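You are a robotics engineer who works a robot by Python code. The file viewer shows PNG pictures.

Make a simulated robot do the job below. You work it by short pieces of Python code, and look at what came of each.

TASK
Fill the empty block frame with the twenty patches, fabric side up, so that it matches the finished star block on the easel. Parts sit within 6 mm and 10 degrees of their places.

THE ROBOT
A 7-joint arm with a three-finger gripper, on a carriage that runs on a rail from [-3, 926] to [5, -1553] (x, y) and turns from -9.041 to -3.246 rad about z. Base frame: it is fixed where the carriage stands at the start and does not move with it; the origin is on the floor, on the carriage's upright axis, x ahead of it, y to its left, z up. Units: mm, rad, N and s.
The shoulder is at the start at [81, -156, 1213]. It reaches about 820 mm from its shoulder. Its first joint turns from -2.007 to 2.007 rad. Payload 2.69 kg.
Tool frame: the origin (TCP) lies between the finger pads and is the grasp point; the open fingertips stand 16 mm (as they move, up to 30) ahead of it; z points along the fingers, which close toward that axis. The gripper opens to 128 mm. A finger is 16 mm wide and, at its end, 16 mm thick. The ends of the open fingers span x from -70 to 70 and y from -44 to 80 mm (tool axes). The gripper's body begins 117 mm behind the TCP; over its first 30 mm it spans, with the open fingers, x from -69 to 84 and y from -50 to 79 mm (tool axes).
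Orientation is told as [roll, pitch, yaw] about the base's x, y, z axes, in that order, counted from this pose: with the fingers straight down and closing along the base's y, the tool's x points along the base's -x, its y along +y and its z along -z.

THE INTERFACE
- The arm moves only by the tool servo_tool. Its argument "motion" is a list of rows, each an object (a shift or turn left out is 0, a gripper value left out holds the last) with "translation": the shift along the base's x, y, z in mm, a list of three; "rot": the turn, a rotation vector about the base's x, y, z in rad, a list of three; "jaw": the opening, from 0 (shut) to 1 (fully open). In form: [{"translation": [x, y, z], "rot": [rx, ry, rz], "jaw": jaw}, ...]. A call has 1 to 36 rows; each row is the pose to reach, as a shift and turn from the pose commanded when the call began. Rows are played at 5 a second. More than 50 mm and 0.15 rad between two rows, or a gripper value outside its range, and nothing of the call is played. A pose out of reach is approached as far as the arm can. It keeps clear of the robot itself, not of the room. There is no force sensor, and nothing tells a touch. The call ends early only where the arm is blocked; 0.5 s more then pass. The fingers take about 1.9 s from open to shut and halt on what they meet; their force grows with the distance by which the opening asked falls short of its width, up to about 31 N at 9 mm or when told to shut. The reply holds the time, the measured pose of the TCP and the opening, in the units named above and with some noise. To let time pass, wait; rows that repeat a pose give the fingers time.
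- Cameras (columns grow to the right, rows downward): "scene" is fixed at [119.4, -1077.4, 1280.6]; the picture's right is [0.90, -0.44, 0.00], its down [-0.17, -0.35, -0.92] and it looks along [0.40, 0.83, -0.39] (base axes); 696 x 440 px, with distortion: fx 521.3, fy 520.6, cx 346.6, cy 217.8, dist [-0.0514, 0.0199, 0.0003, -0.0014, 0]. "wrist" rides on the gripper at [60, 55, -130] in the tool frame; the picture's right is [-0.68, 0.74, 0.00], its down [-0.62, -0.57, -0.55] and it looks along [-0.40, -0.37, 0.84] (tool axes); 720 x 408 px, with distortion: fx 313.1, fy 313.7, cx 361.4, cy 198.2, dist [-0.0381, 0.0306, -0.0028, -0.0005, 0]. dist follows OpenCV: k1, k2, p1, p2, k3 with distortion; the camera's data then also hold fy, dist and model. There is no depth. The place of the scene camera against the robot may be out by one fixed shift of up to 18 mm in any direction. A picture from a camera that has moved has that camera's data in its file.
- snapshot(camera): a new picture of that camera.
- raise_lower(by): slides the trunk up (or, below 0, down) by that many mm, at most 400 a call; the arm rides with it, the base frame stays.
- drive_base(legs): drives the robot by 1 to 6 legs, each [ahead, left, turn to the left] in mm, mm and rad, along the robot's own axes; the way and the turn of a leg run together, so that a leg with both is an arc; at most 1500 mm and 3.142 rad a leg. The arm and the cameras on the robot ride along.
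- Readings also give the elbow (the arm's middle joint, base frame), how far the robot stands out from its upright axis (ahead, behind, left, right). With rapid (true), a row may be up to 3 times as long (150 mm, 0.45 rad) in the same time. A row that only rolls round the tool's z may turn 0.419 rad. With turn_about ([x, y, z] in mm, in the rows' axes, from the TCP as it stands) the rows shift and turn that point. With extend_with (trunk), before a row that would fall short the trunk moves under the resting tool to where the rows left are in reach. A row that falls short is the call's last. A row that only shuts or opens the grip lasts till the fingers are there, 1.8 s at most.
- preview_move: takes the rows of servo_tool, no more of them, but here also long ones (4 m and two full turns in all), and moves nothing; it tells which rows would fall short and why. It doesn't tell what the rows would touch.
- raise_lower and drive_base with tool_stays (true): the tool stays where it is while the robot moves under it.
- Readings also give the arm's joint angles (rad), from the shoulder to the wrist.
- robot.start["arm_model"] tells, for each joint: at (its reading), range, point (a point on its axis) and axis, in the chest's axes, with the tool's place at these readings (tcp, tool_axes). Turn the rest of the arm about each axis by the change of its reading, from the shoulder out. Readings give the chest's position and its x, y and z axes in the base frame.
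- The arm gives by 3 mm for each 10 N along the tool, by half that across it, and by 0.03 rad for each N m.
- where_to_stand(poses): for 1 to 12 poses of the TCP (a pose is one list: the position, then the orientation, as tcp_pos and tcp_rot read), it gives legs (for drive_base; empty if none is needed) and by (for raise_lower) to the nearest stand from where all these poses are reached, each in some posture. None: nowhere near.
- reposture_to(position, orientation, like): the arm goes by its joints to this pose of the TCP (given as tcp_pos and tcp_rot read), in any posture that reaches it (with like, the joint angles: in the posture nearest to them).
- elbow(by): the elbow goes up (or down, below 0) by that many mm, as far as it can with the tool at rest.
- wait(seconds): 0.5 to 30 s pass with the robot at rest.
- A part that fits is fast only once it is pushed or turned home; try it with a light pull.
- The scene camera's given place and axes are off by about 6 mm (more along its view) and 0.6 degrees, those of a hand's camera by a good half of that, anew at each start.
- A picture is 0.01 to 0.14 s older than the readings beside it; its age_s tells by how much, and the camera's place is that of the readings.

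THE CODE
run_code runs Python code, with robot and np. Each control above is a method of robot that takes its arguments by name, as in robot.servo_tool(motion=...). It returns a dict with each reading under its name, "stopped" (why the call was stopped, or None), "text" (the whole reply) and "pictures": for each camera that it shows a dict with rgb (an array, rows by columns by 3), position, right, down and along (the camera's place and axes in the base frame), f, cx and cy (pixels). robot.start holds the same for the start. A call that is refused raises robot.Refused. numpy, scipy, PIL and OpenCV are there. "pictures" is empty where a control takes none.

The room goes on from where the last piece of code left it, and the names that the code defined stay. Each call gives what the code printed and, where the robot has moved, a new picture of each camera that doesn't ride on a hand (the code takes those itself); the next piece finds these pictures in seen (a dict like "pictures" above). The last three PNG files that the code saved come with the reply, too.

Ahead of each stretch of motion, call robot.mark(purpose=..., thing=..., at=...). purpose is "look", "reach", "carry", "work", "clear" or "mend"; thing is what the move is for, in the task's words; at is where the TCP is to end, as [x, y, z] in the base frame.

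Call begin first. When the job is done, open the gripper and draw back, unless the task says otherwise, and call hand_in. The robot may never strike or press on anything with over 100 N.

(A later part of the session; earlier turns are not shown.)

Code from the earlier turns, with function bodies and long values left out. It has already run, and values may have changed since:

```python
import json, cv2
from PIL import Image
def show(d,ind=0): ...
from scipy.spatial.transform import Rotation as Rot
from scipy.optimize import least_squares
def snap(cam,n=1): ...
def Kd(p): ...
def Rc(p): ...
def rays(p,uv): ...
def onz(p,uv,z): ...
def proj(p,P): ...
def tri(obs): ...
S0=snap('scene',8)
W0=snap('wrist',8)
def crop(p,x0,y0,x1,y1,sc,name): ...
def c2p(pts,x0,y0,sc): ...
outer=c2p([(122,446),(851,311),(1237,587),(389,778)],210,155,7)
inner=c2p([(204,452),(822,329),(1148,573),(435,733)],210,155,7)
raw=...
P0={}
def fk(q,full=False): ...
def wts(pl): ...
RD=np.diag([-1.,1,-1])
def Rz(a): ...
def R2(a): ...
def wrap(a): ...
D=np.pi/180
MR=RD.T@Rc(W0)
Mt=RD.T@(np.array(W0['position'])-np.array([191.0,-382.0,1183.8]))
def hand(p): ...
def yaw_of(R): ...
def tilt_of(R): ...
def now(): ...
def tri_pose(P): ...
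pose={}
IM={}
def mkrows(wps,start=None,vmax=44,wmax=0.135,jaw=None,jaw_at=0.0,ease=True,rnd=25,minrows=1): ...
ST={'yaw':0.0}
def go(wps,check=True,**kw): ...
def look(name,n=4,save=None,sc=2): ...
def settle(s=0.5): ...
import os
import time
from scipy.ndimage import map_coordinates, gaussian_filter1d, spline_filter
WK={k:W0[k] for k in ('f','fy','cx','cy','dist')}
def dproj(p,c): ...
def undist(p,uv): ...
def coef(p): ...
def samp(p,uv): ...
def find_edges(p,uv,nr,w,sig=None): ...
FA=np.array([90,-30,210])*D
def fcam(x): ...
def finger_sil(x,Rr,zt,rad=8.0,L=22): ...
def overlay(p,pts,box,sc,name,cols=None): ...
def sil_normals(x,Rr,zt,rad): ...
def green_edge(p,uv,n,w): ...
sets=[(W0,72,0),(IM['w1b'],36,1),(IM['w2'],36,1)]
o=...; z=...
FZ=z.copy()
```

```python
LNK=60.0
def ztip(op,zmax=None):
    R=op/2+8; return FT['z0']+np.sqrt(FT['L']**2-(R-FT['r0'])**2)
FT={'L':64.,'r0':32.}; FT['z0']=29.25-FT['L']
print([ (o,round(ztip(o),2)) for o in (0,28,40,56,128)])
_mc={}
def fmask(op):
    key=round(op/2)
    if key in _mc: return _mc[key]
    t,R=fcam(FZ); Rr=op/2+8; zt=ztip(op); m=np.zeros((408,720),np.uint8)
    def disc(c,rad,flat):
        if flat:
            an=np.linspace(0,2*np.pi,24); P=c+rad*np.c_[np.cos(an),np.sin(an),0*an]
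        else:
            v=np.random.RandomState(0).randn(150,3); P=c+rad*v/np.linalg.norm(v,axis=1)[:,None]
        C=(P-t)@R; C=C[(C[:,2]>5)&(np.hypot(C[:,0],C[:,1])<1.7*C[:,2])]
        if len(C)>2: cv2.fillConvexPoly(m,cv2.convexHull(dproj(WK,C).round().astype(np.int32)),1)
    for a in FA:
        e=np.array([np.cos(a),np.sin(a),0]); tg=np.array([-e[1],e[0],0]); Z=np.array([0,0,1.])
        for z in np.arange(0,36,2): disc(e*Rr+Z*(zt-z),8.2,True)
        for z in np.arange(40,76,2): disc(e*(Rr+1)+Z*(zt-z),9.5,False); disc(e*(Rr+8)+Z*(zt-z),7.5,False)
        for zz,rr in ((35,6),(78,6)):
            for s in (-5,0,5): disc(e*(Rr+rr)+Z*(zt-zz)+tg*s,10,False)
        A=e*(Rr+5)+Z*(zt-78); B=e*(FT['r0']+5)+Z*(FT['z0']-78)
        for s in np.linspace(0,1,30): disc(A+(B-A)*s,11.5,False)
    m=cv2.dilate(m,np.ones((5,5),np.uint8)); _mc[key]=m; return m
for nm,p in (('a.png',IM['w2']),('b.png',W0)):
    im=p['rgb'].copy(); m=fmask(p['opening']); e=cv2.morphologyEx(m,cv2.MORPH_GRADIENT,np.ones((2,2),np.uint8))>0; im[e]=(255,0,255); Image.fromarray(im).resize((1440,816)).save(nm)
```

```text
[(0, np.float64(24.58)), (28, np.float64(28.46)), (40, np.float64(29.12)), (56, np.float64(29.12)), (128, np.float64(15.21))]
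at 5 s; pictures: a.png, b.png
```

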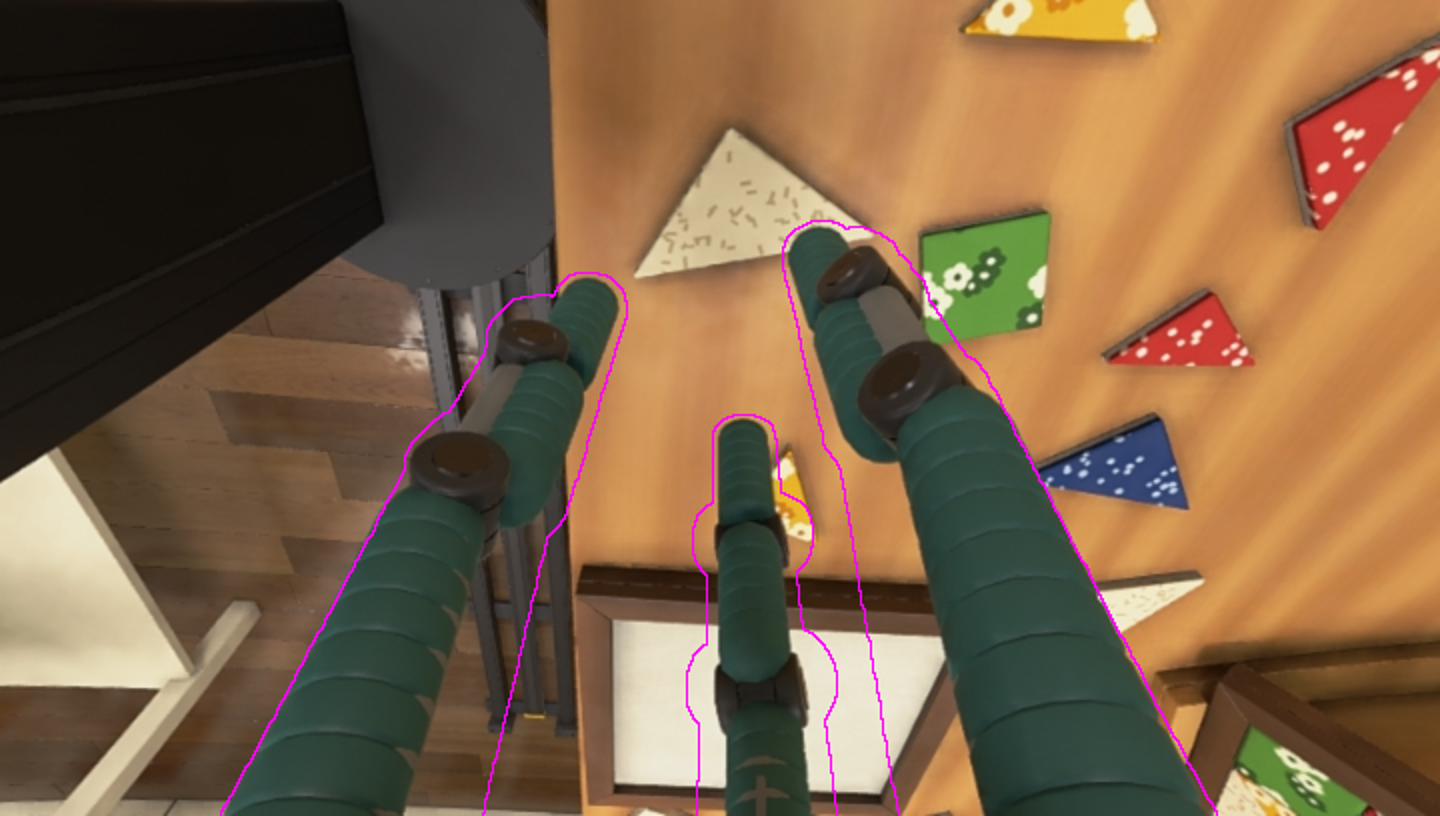

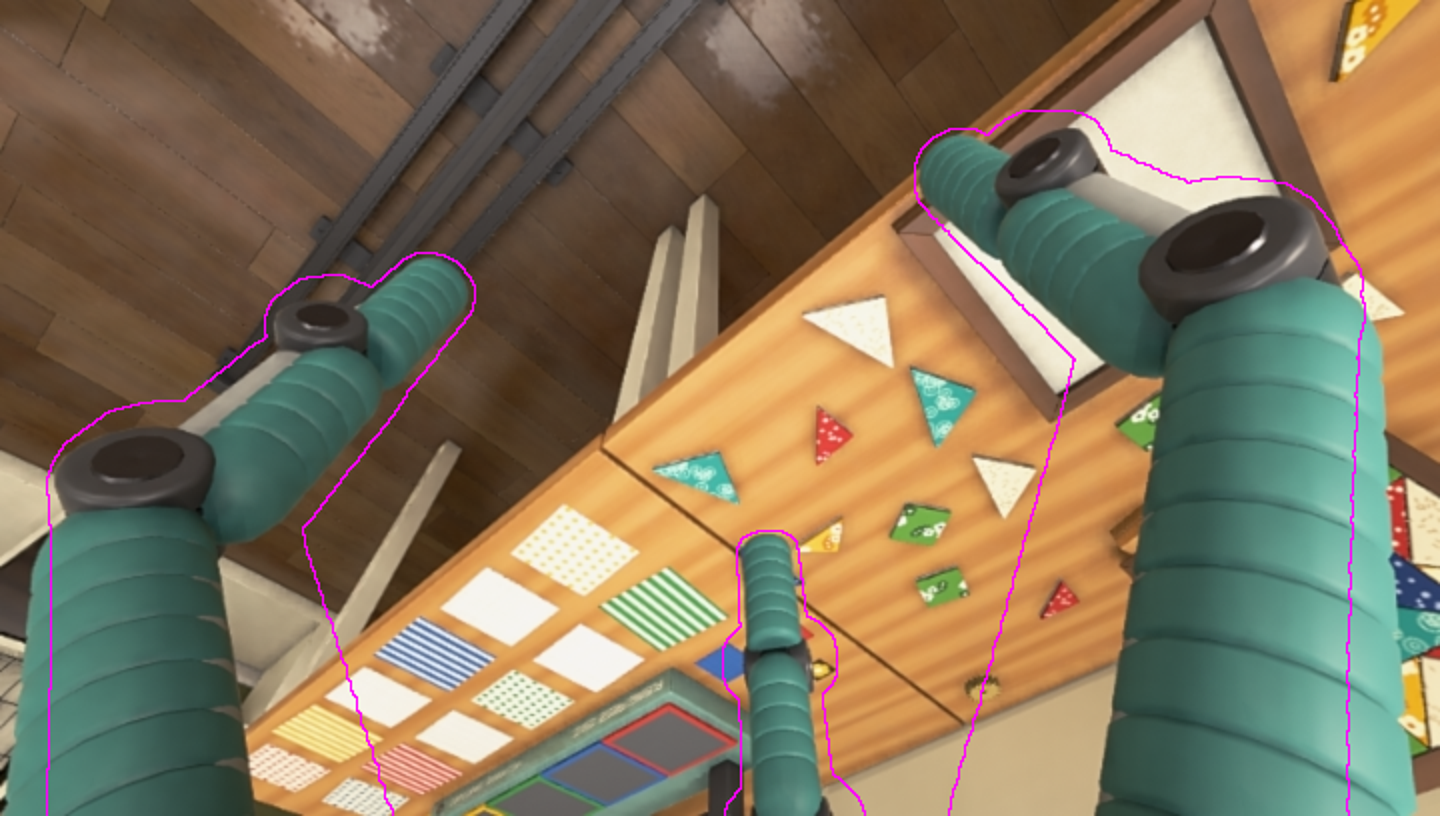

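```python
_mc={}
_V=np.random.RandomState(0).randn(150,3);_V/=np.linalg.norm(_V,axis=1)[:,None]
def fmask(op):
    key=round(op/2)
    if key in _mc: return _mc[key]
    t,R=fcam(FZ); Rr=op/2+8; zt=ztip(op); m=np.zeros((408,720),np.uint8); an=np.linspace(0,2*np.pi,24)
    def put(P):
        C=(P-t)@R; C=C[(C[:,2]>5)&(np.hypot(C[:,0],C[:,1])<1.7*C[:,2])]
        if len(C)>2: cv2.fillConvexPoly(m,cv2.convexHull(dproj(WK,C).round().astype(np.int32)),1)
    for a in FA:
        e=np.array([np.cos(a),np.sin(a),0]); tg=np.array([-e[1],e[0],0]); Z=np.array([0,0,1.])
        for z in np.arange(0,30,2): put(e*Rr+Z*(zt-z)+8.1*np.c_[np.cos(an),np.sin(an),0*an])
        for z in np.arange(40,66,2): put(e*Rr+Z*(zt-z)+8.5*_V); put(e*(Rr+8)+Z*(zt-z)+6*_V)
        for zz in (33,71):
            for s in np.linspace(-9.5,9.5,7): put(e*(Rr+6)+Z*(zt-zz)+tg*s+7.8*(np.outer(np.cos(an),e)+np.outer(np.sin(an),Z)))
        A=e*(Rr+8)+Z*(zt-75); B=e*(FT['r0']+8)+Z*(FT['z0']-75)
        for s in np.linspace(0,1,30): put(A+(B-A)*s+10*_V)
    m=cv2.dilate(m,np.ones((5,5),np.uint8)); _mc[key]=m; return m
ims=[]
for nm,p in (('a.png',IM['w2']),('b.png',W0)):
    im=p['rgb'].copy(); m=fmask(p['opening']); e=cv2.morphologyEx(m,cv2.MORPH_GRADIENT,np.ones((2,2),np.uint8))>0; im[e]=(255,0,255); ims.append(im)
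Image.fromarray(np.vstack(ims)).resize((1080,1224)).save('a.png')

# ---------- world model ----------
S2=np.sqrt(2)
G={'zt':851.5,'th':6.,'rb':93/2*(S2-1),'rs':65/2*(S2-1),'rq':23.5,'fi':100.,'fo':117.,'ztop':871.,'zfl':862.}
def size_key(k): return {'c':'rb','t':'rb','b':'rb','r':'rs','y':'rs','g':'rq'}[k[0]]
def shape(k,G=G):
    r=G[size_key(k)]
    if k[0]=='g': return r*np.array([[1,1],[-1,1],[-1,-1],[1,-1.]])
    return r*np.array([[S2,0],[-1,1+S2],[-1,-1-S2]])   # origin: incentre, +x toward the right angle
def poly(k,ps,G=G): return shape(k,G)@R2(ps[2]).T+ps[:2]
PS={}
for k,P in P0.items():
    if k[0]=='g':
        d=P[1,:2]-P[0,:2]; PS[k]=np.r_[P.mean(0)[:2],np.arctan2(d[1],d[0])]
    else:
        c,ph=pose[k][:2],pose[k][2]; r=G[size_key(k)]; PS[k]=np.r_[c+np.array([np.cos(ph),np.sin(ph)])*r*(2-S2)/3,ph]
def truecam(p,mx):
    h,R=hand(p); t,Rm=fcam(mx); return h+R@t,R@Rm
def onplane(p,cam,uv,z):
    r=undist(p,uv)@cam[1].T; return cam[0]+r*((z-cam[0][2])/r[:,2])[:,None]
w1=IM['w1b'];w2=IM['w2']
def tri2(obs):
    A=np.zeros((3,3));b=np.zeros(3)
    for p,uv in obs:
        o,R=truecam(p,FZ); r=(undist(p,[uv])@R.T)[0]; r/=np.linalg.norm(r); M=np.eye(3)-np.outer(r,r); A+=M; b+=M@o
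    return np.linalg.solve(A,b)
h2=lambda a:(np.array(a)+.5)/2-.5
print(tri2([(w1,h2((1259,269))),(w2,h2((1189,509)))]),tri2([(w1,h2((734,76))),(w2,h2((576,595)))]),tri2([(w1,h2((1409,113))),(w2,h2((1254,365)))]))
print(onplane(w1,truecam(w1,FZ),h2([(1028,7),(933,73),(972,151)]),857.5))
print(onplane(w2,truecam(w2,FZ),h2([(635,277),(731,128),(874,236)]),857.5),P0['c1'])
```

```text
[640.98 -14.3  846.48] [328.12 -94.1  859.16] [623.74  70.6  847.63]
[[424.81   0.68 857.5 ]
 [406.91 -42.2  857.5 ]
 [447.89 -57.67 857.5 ]]
[[354.07  87.67 857.5 ]
 [384.15 143.58 857.5 ]
 [440.2  112.62 857.5 ]] [[345.85  70.3  857.5 ]
 [380.11 135.95 857.5 ]
 [434.53 101.19 857.5 ]]
at 5 s; pictures: a.png
```

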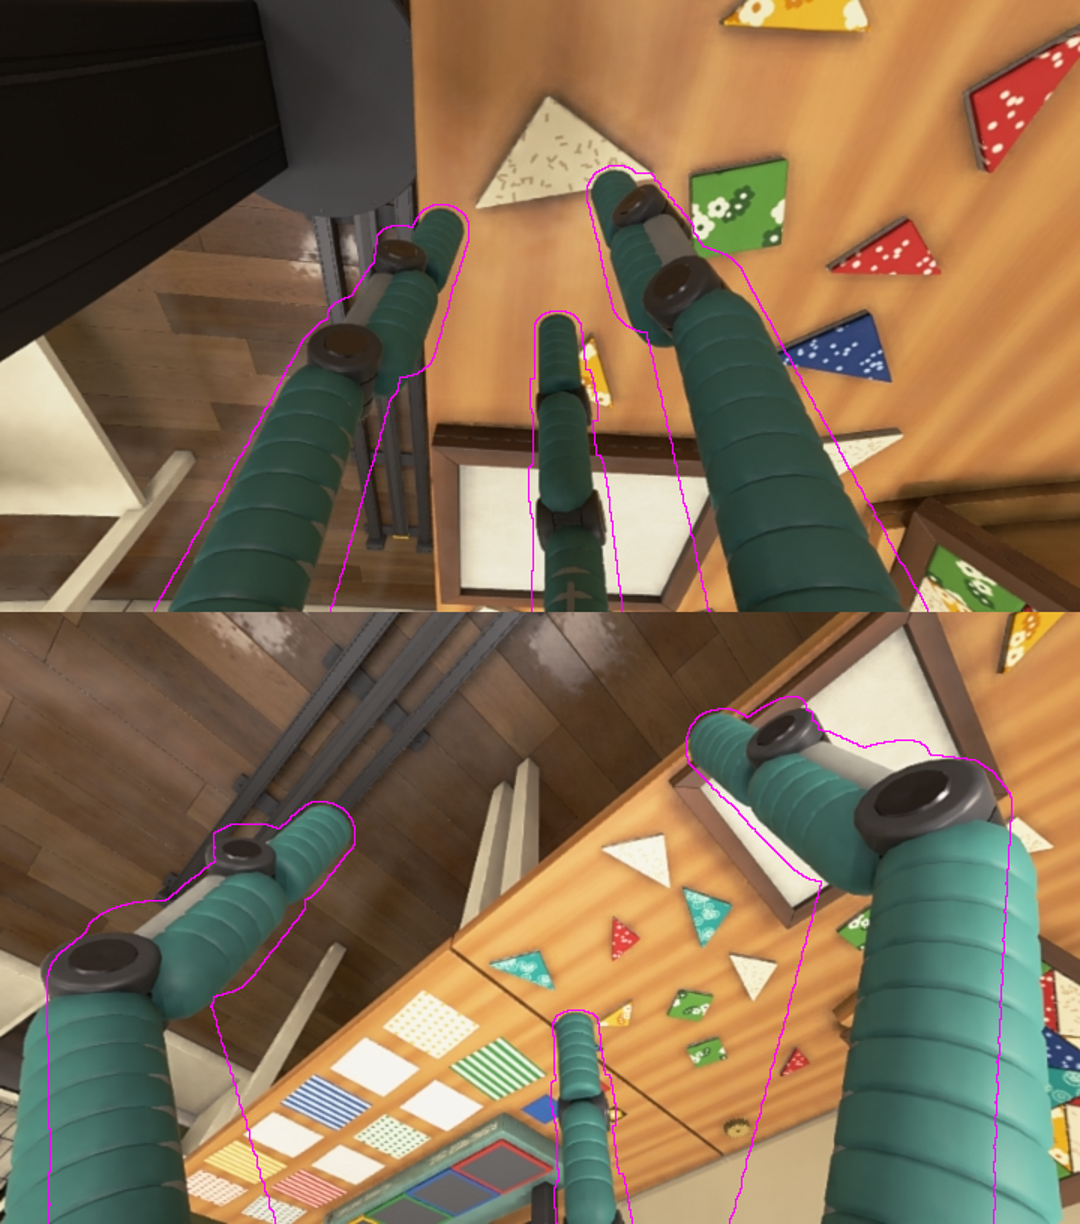

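```python
c,ph=tri_pose(np.array([[421,-4,0],[405,-46.5,0],[445,-61,0]])); PS['y4']=np.r_[c,ph]
FR=np.array([446.,-208.,1.8*D])
def fpoly(h,fr): return h*np.array([[1,1],[-1,1],[-1,-1],[1,-1.]])@R2(fr[2]).T+fr[:2]
clk={'w1b':{'y4':[(1028,7),(933,73),(972,151)],'b1':[(1171,160),(1311,144),(1262,268)],'r2':[(1318,47),(1413,113)],'c2':[(1130,332),(1221,362),(1071,421)],'fo':[(737,74),(1081,319),(833,558)],'fi':[(748,136),(1029,326),(831,534)],'c3':[(583,474),(632,535)],'r4':[(583,580),(634,596),(613,631)],'t2':[(454,663),(508,634),(558,674)],'y3':[(644,706),(674,671),(687,698)],'b2':[(585,708),(672,727),(622,740)],'c4':[(858,592),(853,644)]},
'w2':{'c1':[(635,277),(731,128),(874,236)],'g1':[(923,236),(1050,213),(1041,326)],'r2':[(1108,363),(1215,292),(1254,365)],'b1':[(1161,419),(1189,509)],'r1':[(1295,126),(1320,230)],'y1':[(962,33),(1160,42)],'c2':[(1204,579)],'y4':[(789,449),(816,543)],'fo':[(576,595)],'fi':[(612,619),(614,792),(882,805)]},
'w0':{'c3':[(893,366),(803,315),(886,297)],'t2':[(739,503),(653,470),(720,452)],'c4':[(1005,517),(973,455),(1036,467)],'t1':[(936,446),(910,367),(976,390)],'fo':[(891,229),(1052,423)],'r4':[(819,406),(854,434),(817,466)],'r3':[(1062,582),(1080,601),(1044,619)]}}
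OB=[]
for nm,dd in clk.items():
    for k,l in dd.items():
        uv=h2(l)+((-1.7,.7) if nm=='w1b' else (0,0)); W=onplane(IM[nm],truecam(IM[nm],FZ),uv,861 if k[0]=='f' else 847.5)
        V=fpoly(G[k],FR) if k[0]=='f' else poly(k,PS[k])
        off=np.zeros(2)
        for _ in range(2):
            idx=[int(np.argmin(np.linalg.norm(V+off-w[:2],axis=1))) for w in W]; off=(W[:,:2]-V[idx]).mean(0)
        OB+=[(nm,k,i,u) for i,u in zip(idx,uv)]
for k,(pts,cr) in raw.items():
    uv=c2p(pts,*((210,155,7) if cr=='b' else (330,225,7))); V=poly(k,PS[k])
    OB+=[('S0',k,int(np.argmin(np.linalg.norm(V-w[:2],axis=1))),u) for w,u in zip(P0[k],uv)]
for k,uv in (('fo',outer),('fi',inner)):
    V=fpoly(G[k],FR); OB+=[('S0',k,int(np.argmin(np.linalg.norm(V-w[:2],axis=1))),u) for w,u in zip(onz(S0,uv,870),uv)]
IM['S0']=S0; names=list(PS); gk=['zt','rb','rs','rq','fi','fo','ztop']
def scam(sx): return np.array(S0['position'])+sx[:3],Rot.from_rotvec(sx[3:6]).as_matrix()@Rc(S0)
def unpack(x):
    g=dict(G); g.update(zip(gk,x[:7])); return g,x[7:10],x[10:16],x[16:22],dict(zip(names,x[22:].reshape(-1,3)))
def res(x):
    g,fr,sx,mx,ps=unpack(x); cams={n:truecam(IM[n],mx) for n in clk}; cams['S0']=scam(sx); r=[]
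    for nm,k,i,u in OB:
        P=np.r_[fpoly(g[k],fr)[i],g['ztop']] if k[0]=='f' else np.r_[poly(k,ps[k],g)[i],g['zt']+g['th']]
        r.append(dproj(IM[nm],(P-cams[nm][0])@cams[nm][1])-u)
    return np.r_[np.concatenate(r),sx[:3]/20,sx[3:]/.02,(mx[:3]-FZ[:3])/2,(mx[3:]-FZ[3:6])/.01]
x0=np.r_[[G[k] for k in gk],FR,np.zeros(6),FZ[:6],np.concatenate([PS[k] for k in names])]; x0[0]=842;x0[6]=861
o=least_squares(res,x0,loss='soft_l1',f_scale=.7,x_scale='jac'); g,FR,SX,MX,ps=unpack(o.x)
print(g,FR,FR[2]/D,SX[:3],SX[3:]/D,MX[:3],MX[3:]/D,np.median(abs(o.fun)),abs(o.fun).max())
G.update(g); G['zfl']=G['ztop']-9; PS={k:v.copy() for k,v in ps.items()}
for k in PS: print(k,PS[k][:2],round(PS[k][2]/D,1))
```

```text
{'zt': np.float64(836.7617051030386), 'th': 6.0, 'rb': np.float64(19.79677852282634), 'rs': np.float64(13.755506057002318), 'rq': np.float64(24.24086044689594), 'fi': np.float64(100.02125658304944), 'fo': np.float64(119.50869539221053), 'ztop': np.float64(857.2515060558136), 'zfl': 862.0} [ 445.64 -211.77    0.01] 0.3992001604924579 [-19.59 -10.84 -10.03] [ 0.2  -0.08 -0.94] [0.89 2.89 3.24] [-0.11  0.18  0.46] 0.27795423015891174 3.0846629508848196
y1 [489.03 196.02] 93.4
r1 [602.76 163.06] 178.1
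y2 [738.16 112.2 ] -61.8
r2 [590.98  81.44] 95.2
g1 [492.33  95.72] 16.7
c1 [391.65 116.23] 106.0
b1 [594.86  10.29] 83.6
c2 [636.44 -97.46] 151.4
g2 [ 647.14 -257.71] 10.5
c3 [ 378.96 -396.09] 105.7
t1 [ 492.65 -388.12] 71.3
c4 [ 615.76 -391.9 ] 79.6
r3 [ 825.43 -435.81] 44.1
g3 [ 608.13 -489.68] 33.7
g4 [ 708.3  -524.49] -14.6
r4 [ 453.78 -485.74] 50.1
y3 [ 558.82 -574.55] 1.4
t2 [ 404.48 -602.52] 109.9
b2 [ 551.58 -658.07] -81.3
y4 [426.15 -32.69] -158.1
at 5 s; pictures: none, as the robot has not moved
```

```python
from scipy.sparse import lil_matrix
INST={k:{'k':k,'ps':PS[k].copy(),'on':'t'} for k in PS}   # instance id -> patch at a resting place
CUR={k:k for k in PS}                                      # patch -> its present instance
FRS={'F':FR.copy()}; CURF=['F']
for nm in ('w0','w1b','w2','S0'): IM[nm]['inst']=list(CUR.values())+['F']; IM[nm]['dx']=np.zeros(6)
def camof(p,mx=None,sx=None,dx=None):
    dx=p.get('dx',np.zeros(6)) if dx is None else dx
    if p['f']>400: return scam(SX if sx is None else sx)
    if '_h' not in p: p['_h']=hand(p)
    h,R=p['_h']; R=Rot.from_rotvec(dx[3:]).as_matrix()@R; h=h+dx[:3]
    t,Rm=fcam(MX if mx is None else mx); return h+R@t,R@Rm
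def obj_edges(i,ps,g):
    """A,B (n,3) for all model edges of an object; order: top edges, bottom edges (frame: outer top, outer bottom, inner top, inner bottom)"""
    if i[0]=='F':
        o=fpoly(g['fo'],ps); n=fpoly(g['fi'],ps)[::-1]
        V=[np.c_[o,np.full(4,g['ztop'])],np.c_[o,np.full(4,g['zt'])],np.c_[n,np.full(4,g['ztop'])],np.c_[n,np.full(4,g['zfl'])]]
    else:
        I=INST[i]; P=poly(I['k'],ps,g); zb=g['zt'] if I['on']=='t' else g['zfl']
        V=[np.c_[P,np.full(len(P),zb+g['th'])],np.c_[P,np.full(len(P),zb)]]
    return np.vstack(V),np.vstack([np.roll(v,-1,0) for v in V])
def opose(i): return FRS[i] if i[0]=='F' else INST[i]['ps']
def seg_samples(p,cam,A,B,mask=None,step=3.0,margin=3.0,maxn=24):
    a=(A-cam[0])@cam[1]; b=(B-cam[0])@cam[1]
    s=np.linspace(0,1,200); C=a+(b-a)*s[:,None]
    ok=(C[:,2]>20)&(np.hypot(C[:,0],C[:,1])<1.5*C[:,2])
    if ok.sum()<3: return None
    C[~ok]=[0,0,1]; uv=dproj(p,C); H,W=p['rgb'].shape[:2]
    d=np.r_[0,np.cumsum(np.where(ok[1:]&ok[:-1],np.linalg.norm(np.diff(uv,axis=0),axis=1),0))]
    ok&=(uv[:,0]>4)&(uv[:,0]<W-5)&(uv[:,1]>4)&(uv[:,1]<H-5)
    ok&=((d>margin)|(s>.15))&((d<d[-1]-margin)|(s<.85))
    if mask is not None: ok[ok]=mask[uv[ok,1].round().astype(int),uv[ok,0].round().astype(int)]==0
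    j=np.where(ok)[0]
    if len(j)<2: return None
    _,u=np.unique((d[j]/step).astype(int),return_index=True); j=j[u]
    if len(j)>maxn: j=j[np.linspace(0,len(j)-1,maxn).astype(int)]
    tg=dproj(p,C[j]+(b-a)*1e-4)-uv[j]; tg/=np.linalg.norm(tg,axis=1)[:,None]
    return s[j],uv[j],np.c_[-tg[:,1],tg[:,0]]
def occ(p):
    m=fmask(p['opening']).copy() if p['f']<400 else np.zeros(p['rgb'].shape[:2],np.uint8)
    if 'xmask' in p: m|=p['xmask']
    return m
def measure(p,w,objs=None,cam=None,gmin=10):
    cam=cam or camof(p); mask=occ(p); out=[]
    for i in (objs or p['inst']):
        A,B=obj_edges(i,opose(i),G); n=4 if i[0]=='F' else len(A)//2
        for e in range(len(A)):
            top=(e//n)%2==0; d=B[e]-A[e]; out_n=np.array([d[1],-d[0],0]); facing=out_n@(cam[0]-A[e])>0
            if not top and (not facing or (i[0]!='F' and INST[i]['on']!='t')): continue
            if i[0]=='F' and e>=12 and p.get('filled'): continue
            sm=seg_samples(p,cam,A[e],B[e],mask)
            if sm is None: continue
            s,uv,nr=sm; wt=np.ones(len(s)); ww=w
            if facing:
                o=e+n if top else e-n
                wd=np.abs(((dproj(p,(A[o]+(B[o]-A[o])*s[:,None]-cam[0])@cam[1])-uv)*nr).sum(1))
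                if not top and wd.mean()<2.2: continue
                wt*=np.where((wd>.5)&(wd<2.2),.35,1 if top else .5)
            off,g=find_edges(p,uv,nr,ww); ok=g>gmin
            if ok.sum()<2: continue
            out.append((i,e,undist(p,(uv+nr*off[:,None])[ok]),wt[ok],(uv+nr*off[:,None])[ok]))
    return out
def pack_meas(ms):
    d={}
    for i,e,n,wt,uv in ms: d.setdefault(i,[]).append((np.full(len(n),e),n,wt))
    return {i:tuple(np.concatenate(z) for z in zip(*l)) for i,l in d.items()}
def edge_res(A,B,cam,e,n,f):
    N=np.cross((A-cam[0])@cam[1],(B-cam[0])@cam[1]); N/=np.hypot(N[:,0],N[:,1])[:,None]
    return f*(N[e]*n).sum(1)
SIG=np.r_[[.4]*3,[.1*D]*3]
def BA(ims,ws=(2.5,1.5,1.2),freeG=tuple(G),freeM=True,freeS=True,freeO=None,verbose=True,sig=None):
    global MX,SX
    sig=SIG if sig is None else sig
    for w in ws:
        Ms={nm:pack_meas(measure(IM[nm],w)) for nm in ims}
        objs=sorted({i for m in Ms.values() for i in m}); fo=[i for i in objs if freeO is None or i in freeO]
        wr=[nm for nm in ims if IM[nm]['f']<400]
        ix={};x0=[]
        def add(key,v): ix[key]=slice(len(x0),len(x0)+len(v)); x0.extend(v)
        add('G',[G[k] for k in freeG]); add('M',list(MX) if freeM else []); add('S',list(SX) if freeS else [])
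        for i in fo: add(i,list(opose(i)))
        for nm in wr: add('@'+nm,list(IM[nm].get('dx',np.zeros(6))))
        x0=np.array(x0); blocks=[(nm,i) for nm in ims for i in Ms[nm]]
        def state(x):
            g=dict(G); g.update(zip(freeG,x[ix['G']])); mx=x[ix['M']] if freeM else MX; sx=x[ix['S']] if freeS else SX
            return g,mx,sx
        def data(x):
            g,mx,sx=state(x); cams={nm:camof(IM[nm],mx,sx,x[ix['@'+nm]] if nm in wr else None) for nm in ims}
            E={i:obj_edges(i,x[ix[i]] if i in ix else opose(i),g) for i in objs}
            return np.concatenate([edge_res(*E[i],cams[nm],Ms[nm][i][0],Ms[nm][i][1],IM[nm]['f'])*Ms[nm][i][2] for nm,i in blocks])
        nd=sum(len(Ms[nm][i][0]) for nm,i in blocks); spar=lil_matrix((nd,len(x0)),dtype=int); r0=0
        for nm,i in blocks:
            n=len(Ms[nm][i][0]); sl=slice(r0,r0+n); r0+=n
            for key in ('G','M' if nm in wr else 'S',i,'@'+nm):
                if key in ix and ix[key].stop>ix[key].start: spar[sl,ix[key]]=1
        from scipy.optimize._numdiff import approx_derivative, group_columns
        spar=spar.tocsc(); grp=group_columns(spar)
        pm=x0.copy(); pw=np.zeros(len(x0))
        pw[ix['G']]=1/5.
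        if freeM: pm[ix['M']]=FZ[:6]; pw[ix['M']]=1/np.r_[[2.]*3,[.5*D]*3]
        if freeS: pw[ix['S']]=1/np.r_[[20.]*3,[1*D]*3]
        for i in fo: pw[ix[i]]=1/np.array([3,3,3*D])
        for nm in wr: pm[ix['@'+nm]]=0; pw[ix['@'+nm]]=1/sig
        x=x0.copy(); SD=.6   # inflated per-point sigma, the errors along an edge are correlated
        for it in range(6):
            r=data(x); J=approx_derivative(data,x,f0=r,method='2-point',abs_step=1e-5,sparsity=(spar,grp)); Wt=1/(1+(r/(.25*w))**2)/SD**2
            Hs=(J.T@J.multiply(Wt[:,None])).toarray()+np.diag(pw**2); x=x-np.linalg.solve(Hs,J.T@(Wt*r)+pw**2*(x-pm))
        r=data(x); g,MX,SX=state(x); MX=MX.copy();SX=SX.copy(); G.update({k:float(v) for k,v in g.items()})
        for i in fo: opose(i)[:]=x[ix[i]]
        for nm in wr: IM[nm]['dx']=x[ix['@'+nm]].copy()
    sd=np.sqrt(np.diag(np.linalg.inv(Hs)))
    if verbose:
        print('n',len(r),'med',np.median(abs(r)).round(3),{k:'%.2f+-%.2f'%(G[k],s) for k,s in zip(freeG,sd[ix['G']])})
        if freeM: print('MX',MX[:3],MX[3:]/D,'sd',sd[ix['M']][:3],sd[ix['M']][3:]/D)
        if freeS: print('SX',SX[:3],SX[3:]/D)
        for nm in wr[-6:]: print(' ',nm,IM[nm]['dx'][:3],IM[nm]['dx'][3:]/D)
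    return {i:sd[ix[i]] for i in fo}
def draw(p,name,box=None,sc=2,objs=None,extra=[]):
    cam=camof(p); H,W=p['rgb'].shape[:2]; box=box or (0,0,W,H); x0,y0,x1,y1=box
    im=np.array(Image.fromarray(p['rgb'][y0:y1,x0:x1]).resize((int((x1-x0)*sc),int((y1-y0)*sc)),Image.BICUBIC))
    L=[]
    for i in (p['inst'] if objs is None else objs):
        A,B=obj_edges(i,opose(i),G); idx=[0,1,2,3,8,9,10,11] if i[0]=='F' else range(len(A)//2)
        L+=[(A[e],B[e],(255,0,255)) for e in idx]
    for V in extra: L+=[(V[j],V[(j+1)%len(V)],(0,255,255)) for j in range(len(V))]
    for a,b,col in L:
        C=(a+(b-a)*np.linspace(0,1,int(np.linalg.norm(b-a)/2)+2)[:,None]-cam[0])@cam[1]; C=C[(C[:,2]>20)&(np.hypot(C[:,0],C[:,1])<1.5*C[:,2])]
        for u in (dproj(p,C)-[x0,y0]+.5)*sc-.5: cv2.circle(im,(int(u[0]*16),int(u[1]*16)),12 if sc<3 else 18,col,-1,cv2.LINE_AA,4)
    Image.fromarray(im).save(name)
t0=time.time(); BA(['w0','w1b','w2','S0']); print(time.time()-t0, FRS['F'][:2],FRS['F'][2]/D)
draw(w1,'a.png');draw(w2,'b.png');draw(S0,'c.png',(200,150,570,390),4)
```

```text
n 2934 med 0.103 {'zt': '837.34+-1.69', 'th': '7.46+-0.11', 'rb': '20.24+-0.06', 'rs': '14.11+-0.05', 'rq': '24.45+-0.08', 'fi': '100.80+-0.15', 'fo': '119.74+-0.17', 'ztop': '858.92+-1.68', 'zfl': '851.20+-1.69'}
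MX [2.55 3.33 3.28] [-0.16 -0.12  0.35] sd [0.89 0.9  1.65] [0.06 0.07 0.1 ]
SX [-17.42 -14.14  -7.11] [ 0.2  -0.11 -0.79]
  w0 [ 0.05 -0.23 -0.02] [-0.03  0.01 -0.02]
  w1b [-0.37  0.48 -0.25] [ 0.03 -0.03 -0.06]
  w2 [ 0.23 -0.26  0.28] [-0.02  0.02  0.07]
5.6622700691223145 [ 446.86 -210.51] 0.5757853277374585
at 5 s; pictures: a.png, b.png, c.png
```

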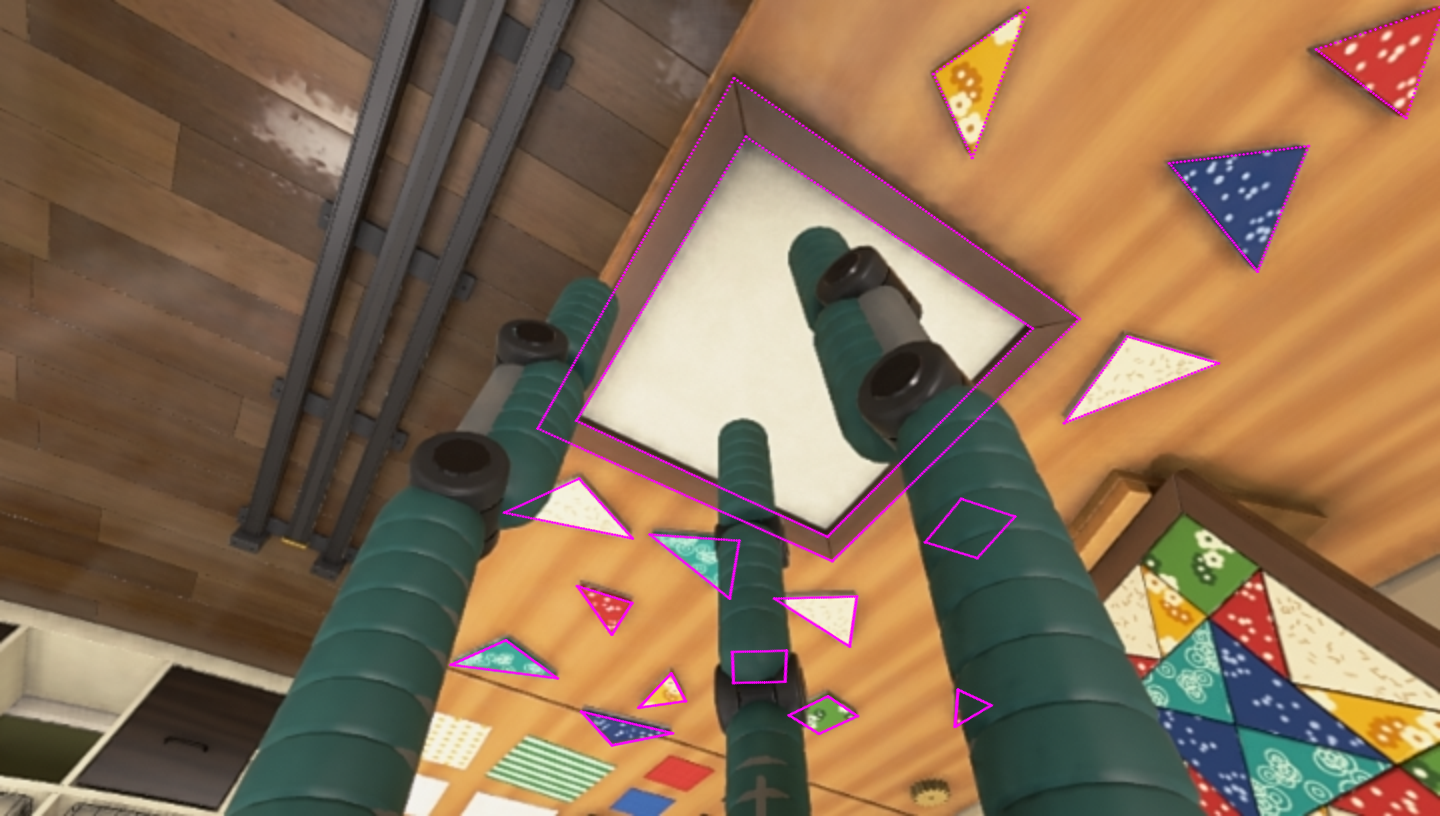

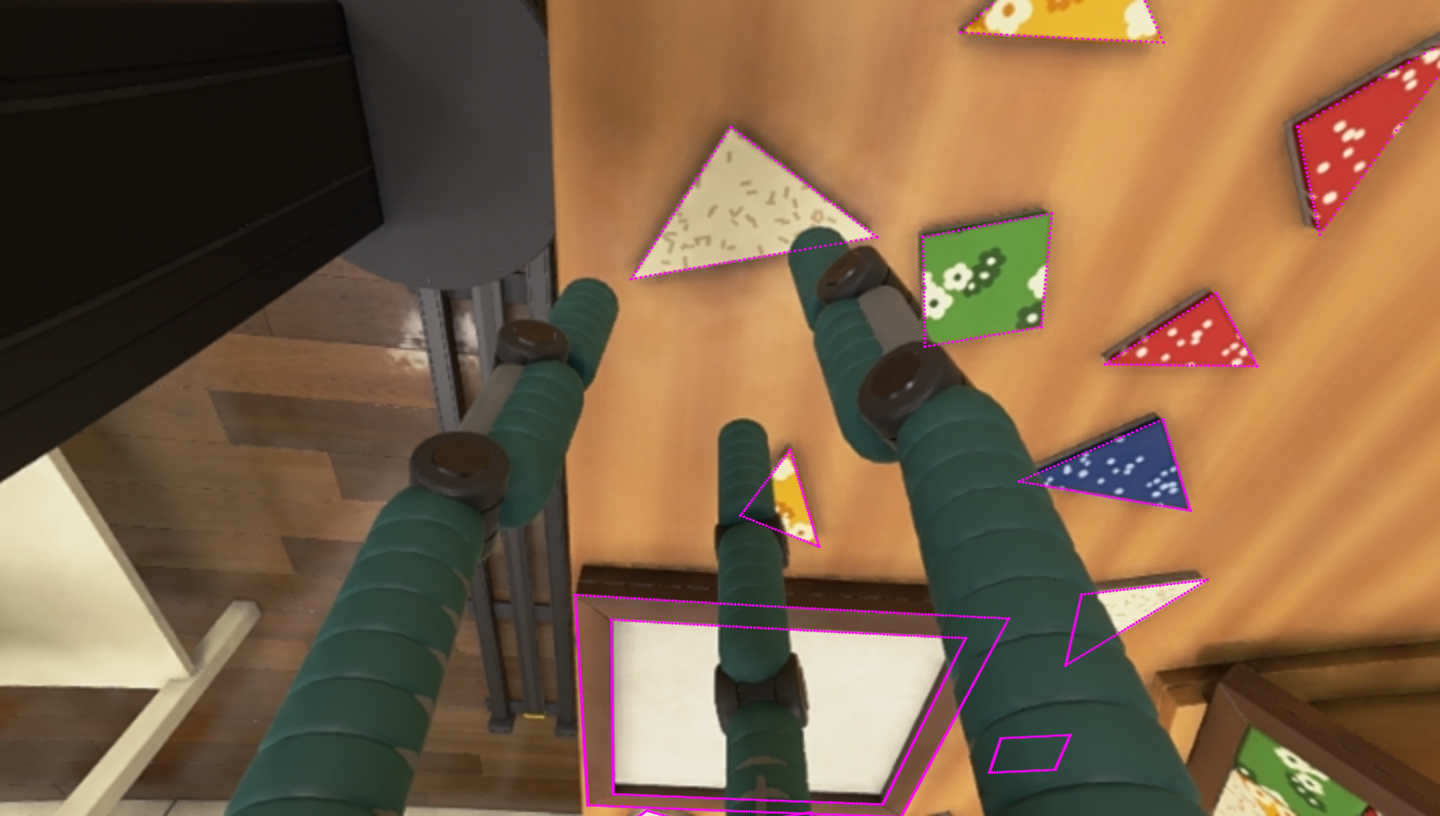

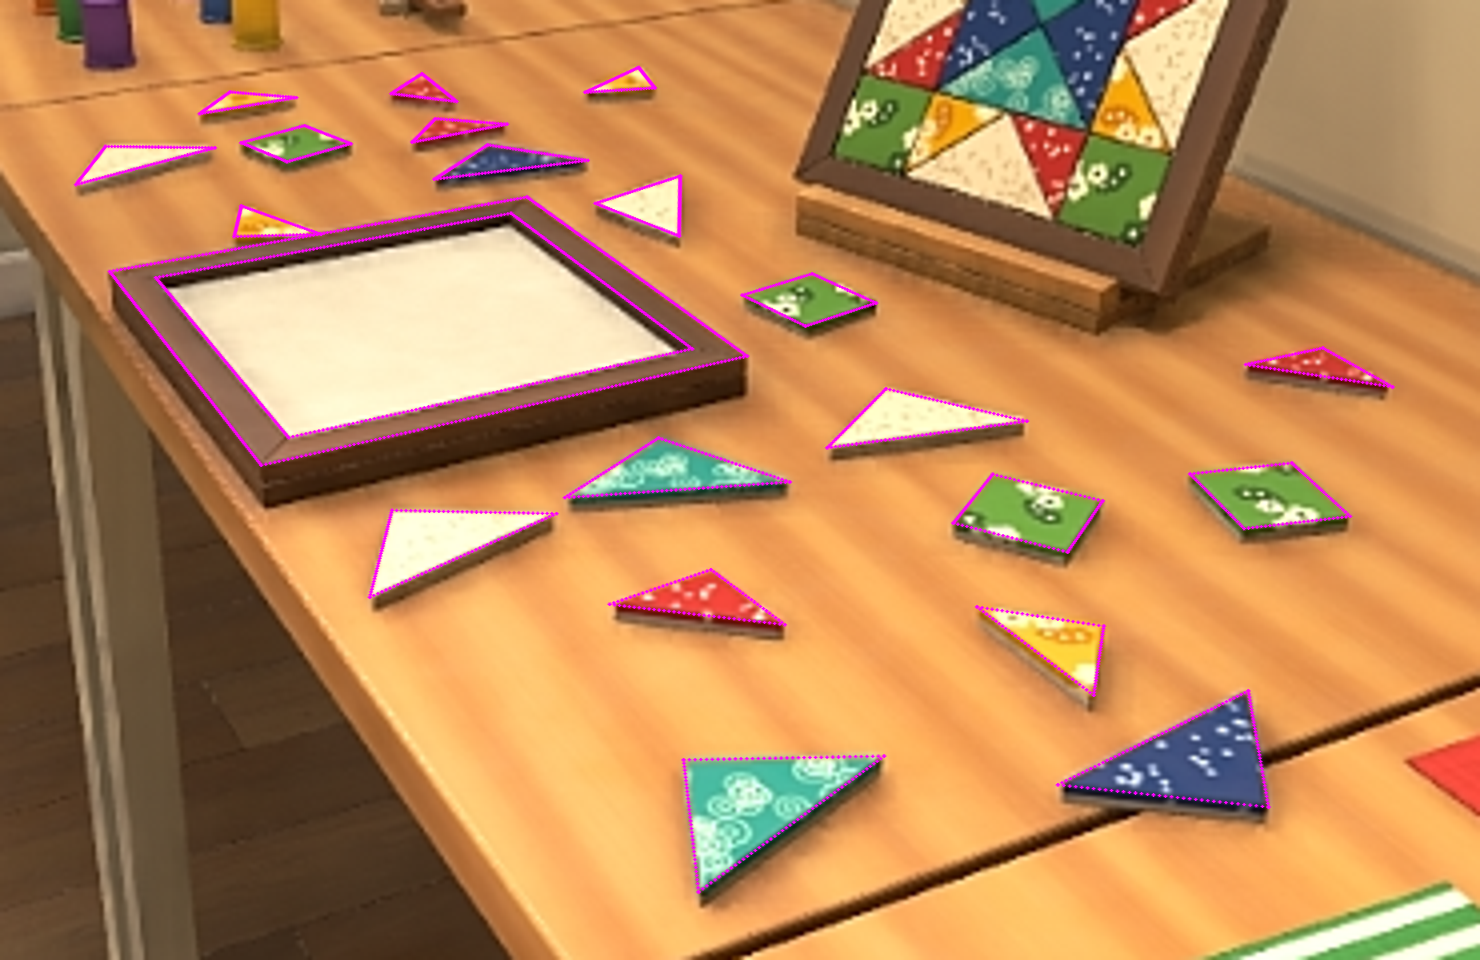

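```python
def T_HF():
    t,R=fcam(MX); tf,Rf=fcam(FZ); Rhf=R@Rf.T; return t-Rhf@tf,Rhf
def fingerpose(p):
    c,R=camof(p); tf,Rf=fcam(FZ); RF=R@Rf.T; return c-RF@tf,RF
def wpF(xy,ztips,yaw,op,tilt=np.zeros(3)):
    """hand waypoint that puts the centre of the fingertip plane at xy, ztips"""
    RF=Rot.from_rotvec(tilt).as_matrix()@Rz(yaw)@RD; oF=np.r_[xy,ztips]-RF@[0,0,ztip(op)]
    t,Rhf=T_HF(); RH=RF@Rhf.T; y=yaw+wrap(yaw_of(RH)-yaw)
    return (oF-RH@t,y,Rot.from_matrix(RH@(Rz(y)@RD).T).as_rotvec())
def tips(p):
    o,R=fingerpose(p); return o+R@[0,0,ztip(p['opening'])],yaw_of(R),tilt_of(R)
def grasp_of(k,ps,which):
    r=G[size_key(k)]; Rr=(1+S2)*(r+8)/(1+S2*np.cos(15*D)); e=np.array([np.cos(ps[2]),np.sin(ps[2])])
    return ps[:2]+e*(Rr-8-r), wrap(ps[2]+np.pi-(90+120*which)*D), 2*(Rr-8)
def lookb(name,save=None,n=4):
    p=look(name,n,save); p['inst']=[i for i in CUR.values() if i]+[CURF[0]]; p['dx']=np.zeros(6); return p
ALL=['w0','w1b','w2','S0']
xy,yw,wd=grasp_of('c1',INST['c1']['ps'],2); print(xy,yw/D,wd,tips(w2))
go([wpF(xy,G['zt']+20,yw,56)],minrows=3); settle()
p=lookb('w3'); ALL.append('w3'); BA(ALL); print(tips(p),grasp_of('c1',INST['c1']['ps'],2))
draw(p,'a.png')
```

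```text
[391.44 117.57] -44.023982316525625 41.62061131813453 (array([383.25, 102.26, 924.73]), np.float64(-0.723291070656267), array([-0.,  0.]))
t 6.1 n 3 pos [391.98 114.28 886.  ] err [-0.1  -0.18 -0.34] yaw -43.57 err 0.20 tilt [ 0.08 -0.28] open 56.0 q [ 0.83 -1.63  0.89  2.06 -0.08  0.22  1.53] 
  rest pos [389.82 114.65 885.77] read [392.3, 115.7, 886.9] yaw -43.51 tilt [ 0.24 -0.25] open 56.0
n 3406 med 0.114 {'zt': '836.53+-1.67', 'th': '7.26+-0.09', 'rb': '20.36+-0.05', 'rs': '14.19+-0.04', 'rq': '24.44+-0.08', 'fi': '100.99+-0.14', 'fo': '119.98+-0.16', 'ztop': '857.97+-1.67', 'zfl': '850.23+-1.68'}
MX [3.48 3.55 3.18] [-0.17 -0.08  0.29] sd [0.86 0.89 1.64] [0.06 0.06 0.1 ]
SX [-17.38 -16.18  -6.93] [ 0.19 -0.12 -0.7 ]
  w0 [ 0.14 -0.4  -0.02] [-0.09 -0.03  0.  ]
  w1b [-0.42  0.44 -0.46] [ 0.02 -0.05 -0.  ]
  w2 [ 0.   -0.16 -0.27] [-0.05  0.04  0.05]
  w3 [0.31 0.12 0.76] [ 0.12 -0.02 -0.05]
(array([389.06, 118.72, 857.56]), np.float64(-0.7636225392033726), array([ 0., -0.])) (array([390.82, 118.48]), np.float64(-0.769328472819061), np.float64(41.870089510109224))
at 7 s; pictures: scene, a.png
```

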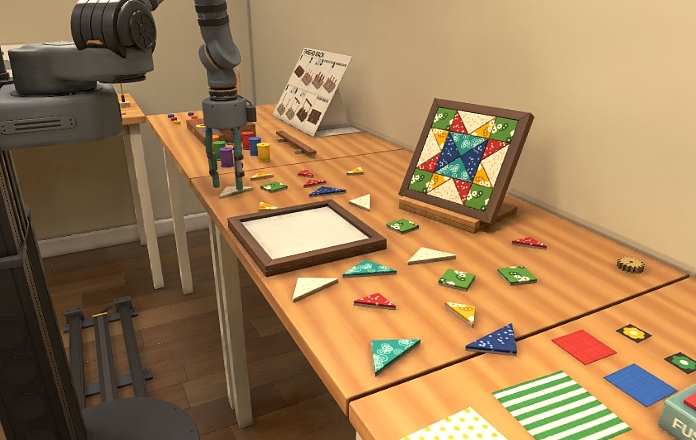

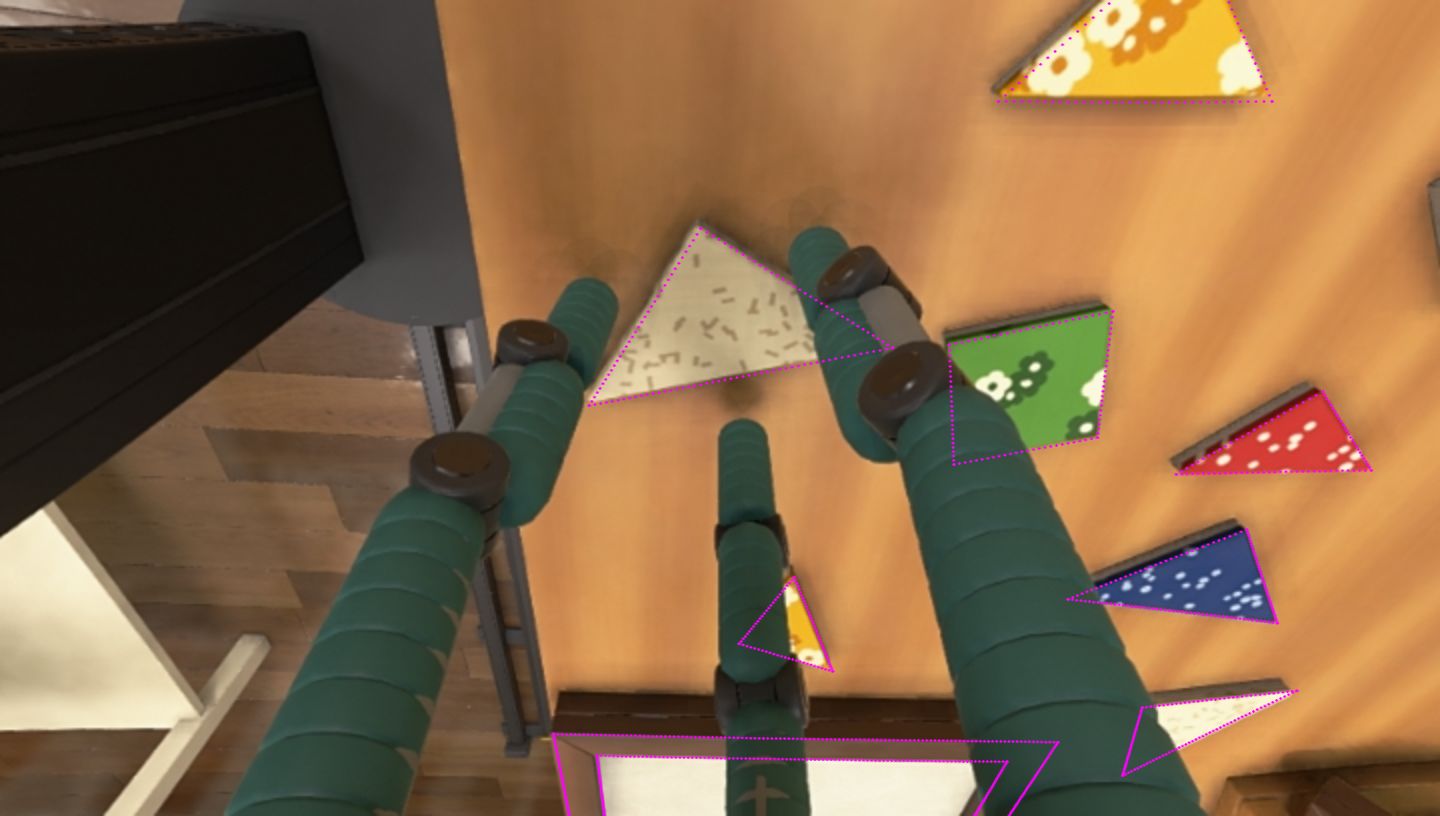

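```python
def flow(a,b,pts):
    ga=cv2.cvtColor(a['rgb'],cv2.COLOR_RGB2GRAY); gb=cv2.cvtColor(b['rgb'],cv2.COLOR_RGB2GRAY); pts=np.array(pts,np.float32).reshape(-1,1,2)
    return (cv2.calcOpticalFlowPyrLK(ga,gb,pts,None,winSize=(25,25))[0]-pts).reshape(-1,2)
pts=[[350,160],[530,30],[520,190],[645,220],[610,295],[300,378]]
prev=IM['w3']
for i in range(3):
    settle(); q=look('tmp'); print(flow(prev,q,pts).ravel(),ST['r']['tcp_rot'],ST['r']['joint angles']); prev=q
```

```text
rest pos [389.79 114.55 885.77] read [392.3, 115.6, 886.9] yaw -43.52 tilt [ 0.23 -0.25] open 56.0
[ 0.05 -0.21  0.04 -0.29  0.06 -0.18  0.12 -0.21  0.13 -0.19  0.03 -0.18] [0.0, -0.007, -0.759] [0.831, -1.632, 0.888, 2.065, -0.08, 0.218, 1.531]
  rest pos [389.79 114.54 885.78] read [392.3, 115.6, 886.9] yaw -43.52 tilt [ 0.23 -0.25] open 56.0
[-0.02  0.02  0.01 -0.03 -0.    0.02  0.01  0.03 -0.    0.02 -0.   -0.02] [0.0, -0.007, -0.759] [0.831, -1.632, 0.888, 2.065, -0.08, 0.218, 1.531]
  rest pos [389.79 114.54 885.78] read [392.3, 115.6, 886.9] yaw -43.52 tilt [ 0.23 -0.25] open 56.0
[0.   0.02 0.04 0.05 0.03 0.01 0.01 0.01 0.02 0.01 0.09 0.08] [0.0, -0.007, -0.759] [0.831, -1.632, 0.888, 2.065, -0.08, 0.218, 1.531]
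at 8 s; pictures: scene
```

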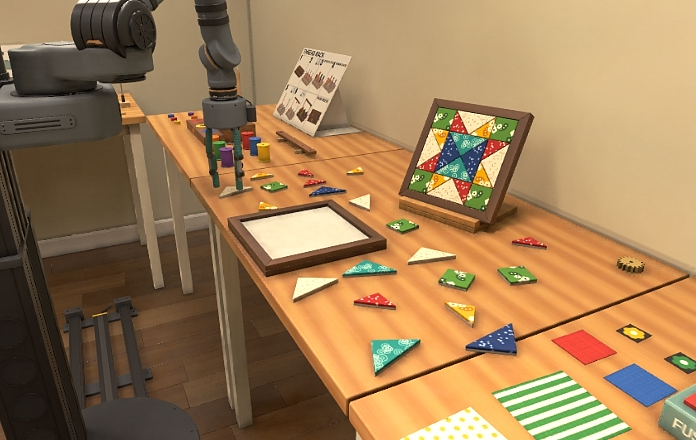

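```python
SIG=np.r_[[.9]*3,[.17*D]*3]
def measure_sil(p,w,objs=None):
    cam=camof(p); keep=[]
    for m in measure(p,w,objs):
        i,e=m[:2]; A,B=obj_edges(i,opose(i),G); n=4 if i[0]=='F' else len(A)//2; d=B[e]-A[e]
        if (e//n)%2==0 and np.array([d[1],-d[0],0])@(cam[0]-A[e])<0: keep.append(m)
    return keep
def locate(p,objs=None,ws=(6,4,2.5,1.5,1.2),verbose=True):
    for w in ws:
        M=pack_meas(measure_sil(p,w,objs) if w>2 else measure(p,w,objs)); E={i:obj_edges(i,opose(i),G) for i in M}
        def f(dx):
            cam=camof(p,dx=dx); return np.concatenate([edge_res(*E[i],cam,M[i][0],M[i][1],p['f'])*M[i][2] for i in M])
        dx=p['dx'].copy()
        for it in range(5):
            r=f(dx); J=np.array([(f(dx+1e-5*np.eye(6)[j])-r)/1e-5 for j in range(6)]).T; Wt=1/(1+(r/(.25*w))**2)/.6**2
            Hs=J.T@(J*Wt[:,None])+np.diag(1/SIG**2); dx=dx-np.linalg.solve(Hs,J.T@(Wt*r)+dx/SIG**2)
        p['dx']=dx
    r=f(dx)
    if verbose: print('locate n',len(r),'med %.2f'%np.median(abs(r)),'dx',dx[:3],dx[3:]/D)
ALL.remove('w3'); BA(ALL,verbose=False)
p=lookb('w3'); locate(p); ALL.append('w3'); BA(ALL); print(tips(p),grasp_of('c1',INST['c1']['ps'],2))
draw(p,'a.png')
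```

```text
locate n 578 med 0.18 dx [ 1.77 -1.17  0.8 ] [0.13 0.03 0.05]
n 3521 med 0.108 {'zt': '837.17+-1.71', 'th': '7.26+-0.08', 'rb': '20.24+-0.05', 'rs': '14.07+-0.04', 'rq': '24.47+-0.07', 'fi': '100.79+-0.17', 'fo': '119.74+-0.20', 'ztop': '858.57+-1.70', 'zfl': '850.81+-1.72'}
MX [1.78 2.28 3.29] [-0.19 -0.07  0.14] sd [0.98 0.99 1.65] [0.09 0.09 0.13]
SX [-14.16 -15.38  -7.44] [ 0.2  -0.13 -0.6 ]
  w0 [ 0.19 -0.77 -0.25] [-0.04 -0.03  0.01]
  w1b [-1.09  1.01 -0.57] [-0.02 -0.09 -0.06]
  w2 [-0.35  0.35  0.23] [-0.04  0.03  0.02]
  w3 [ 1.15 -0.69  0.6 ] [0.12 0.04 0.03]
(array([390.42, 115.77, 857.27]), np.float64(-0.759891918960127), array([ 0., -0.])) (array([390.81, 117.03]), np.float64(-0.764489881354951), np.float64(41.62730641467371))
at 8 s; pictures: a.png
```

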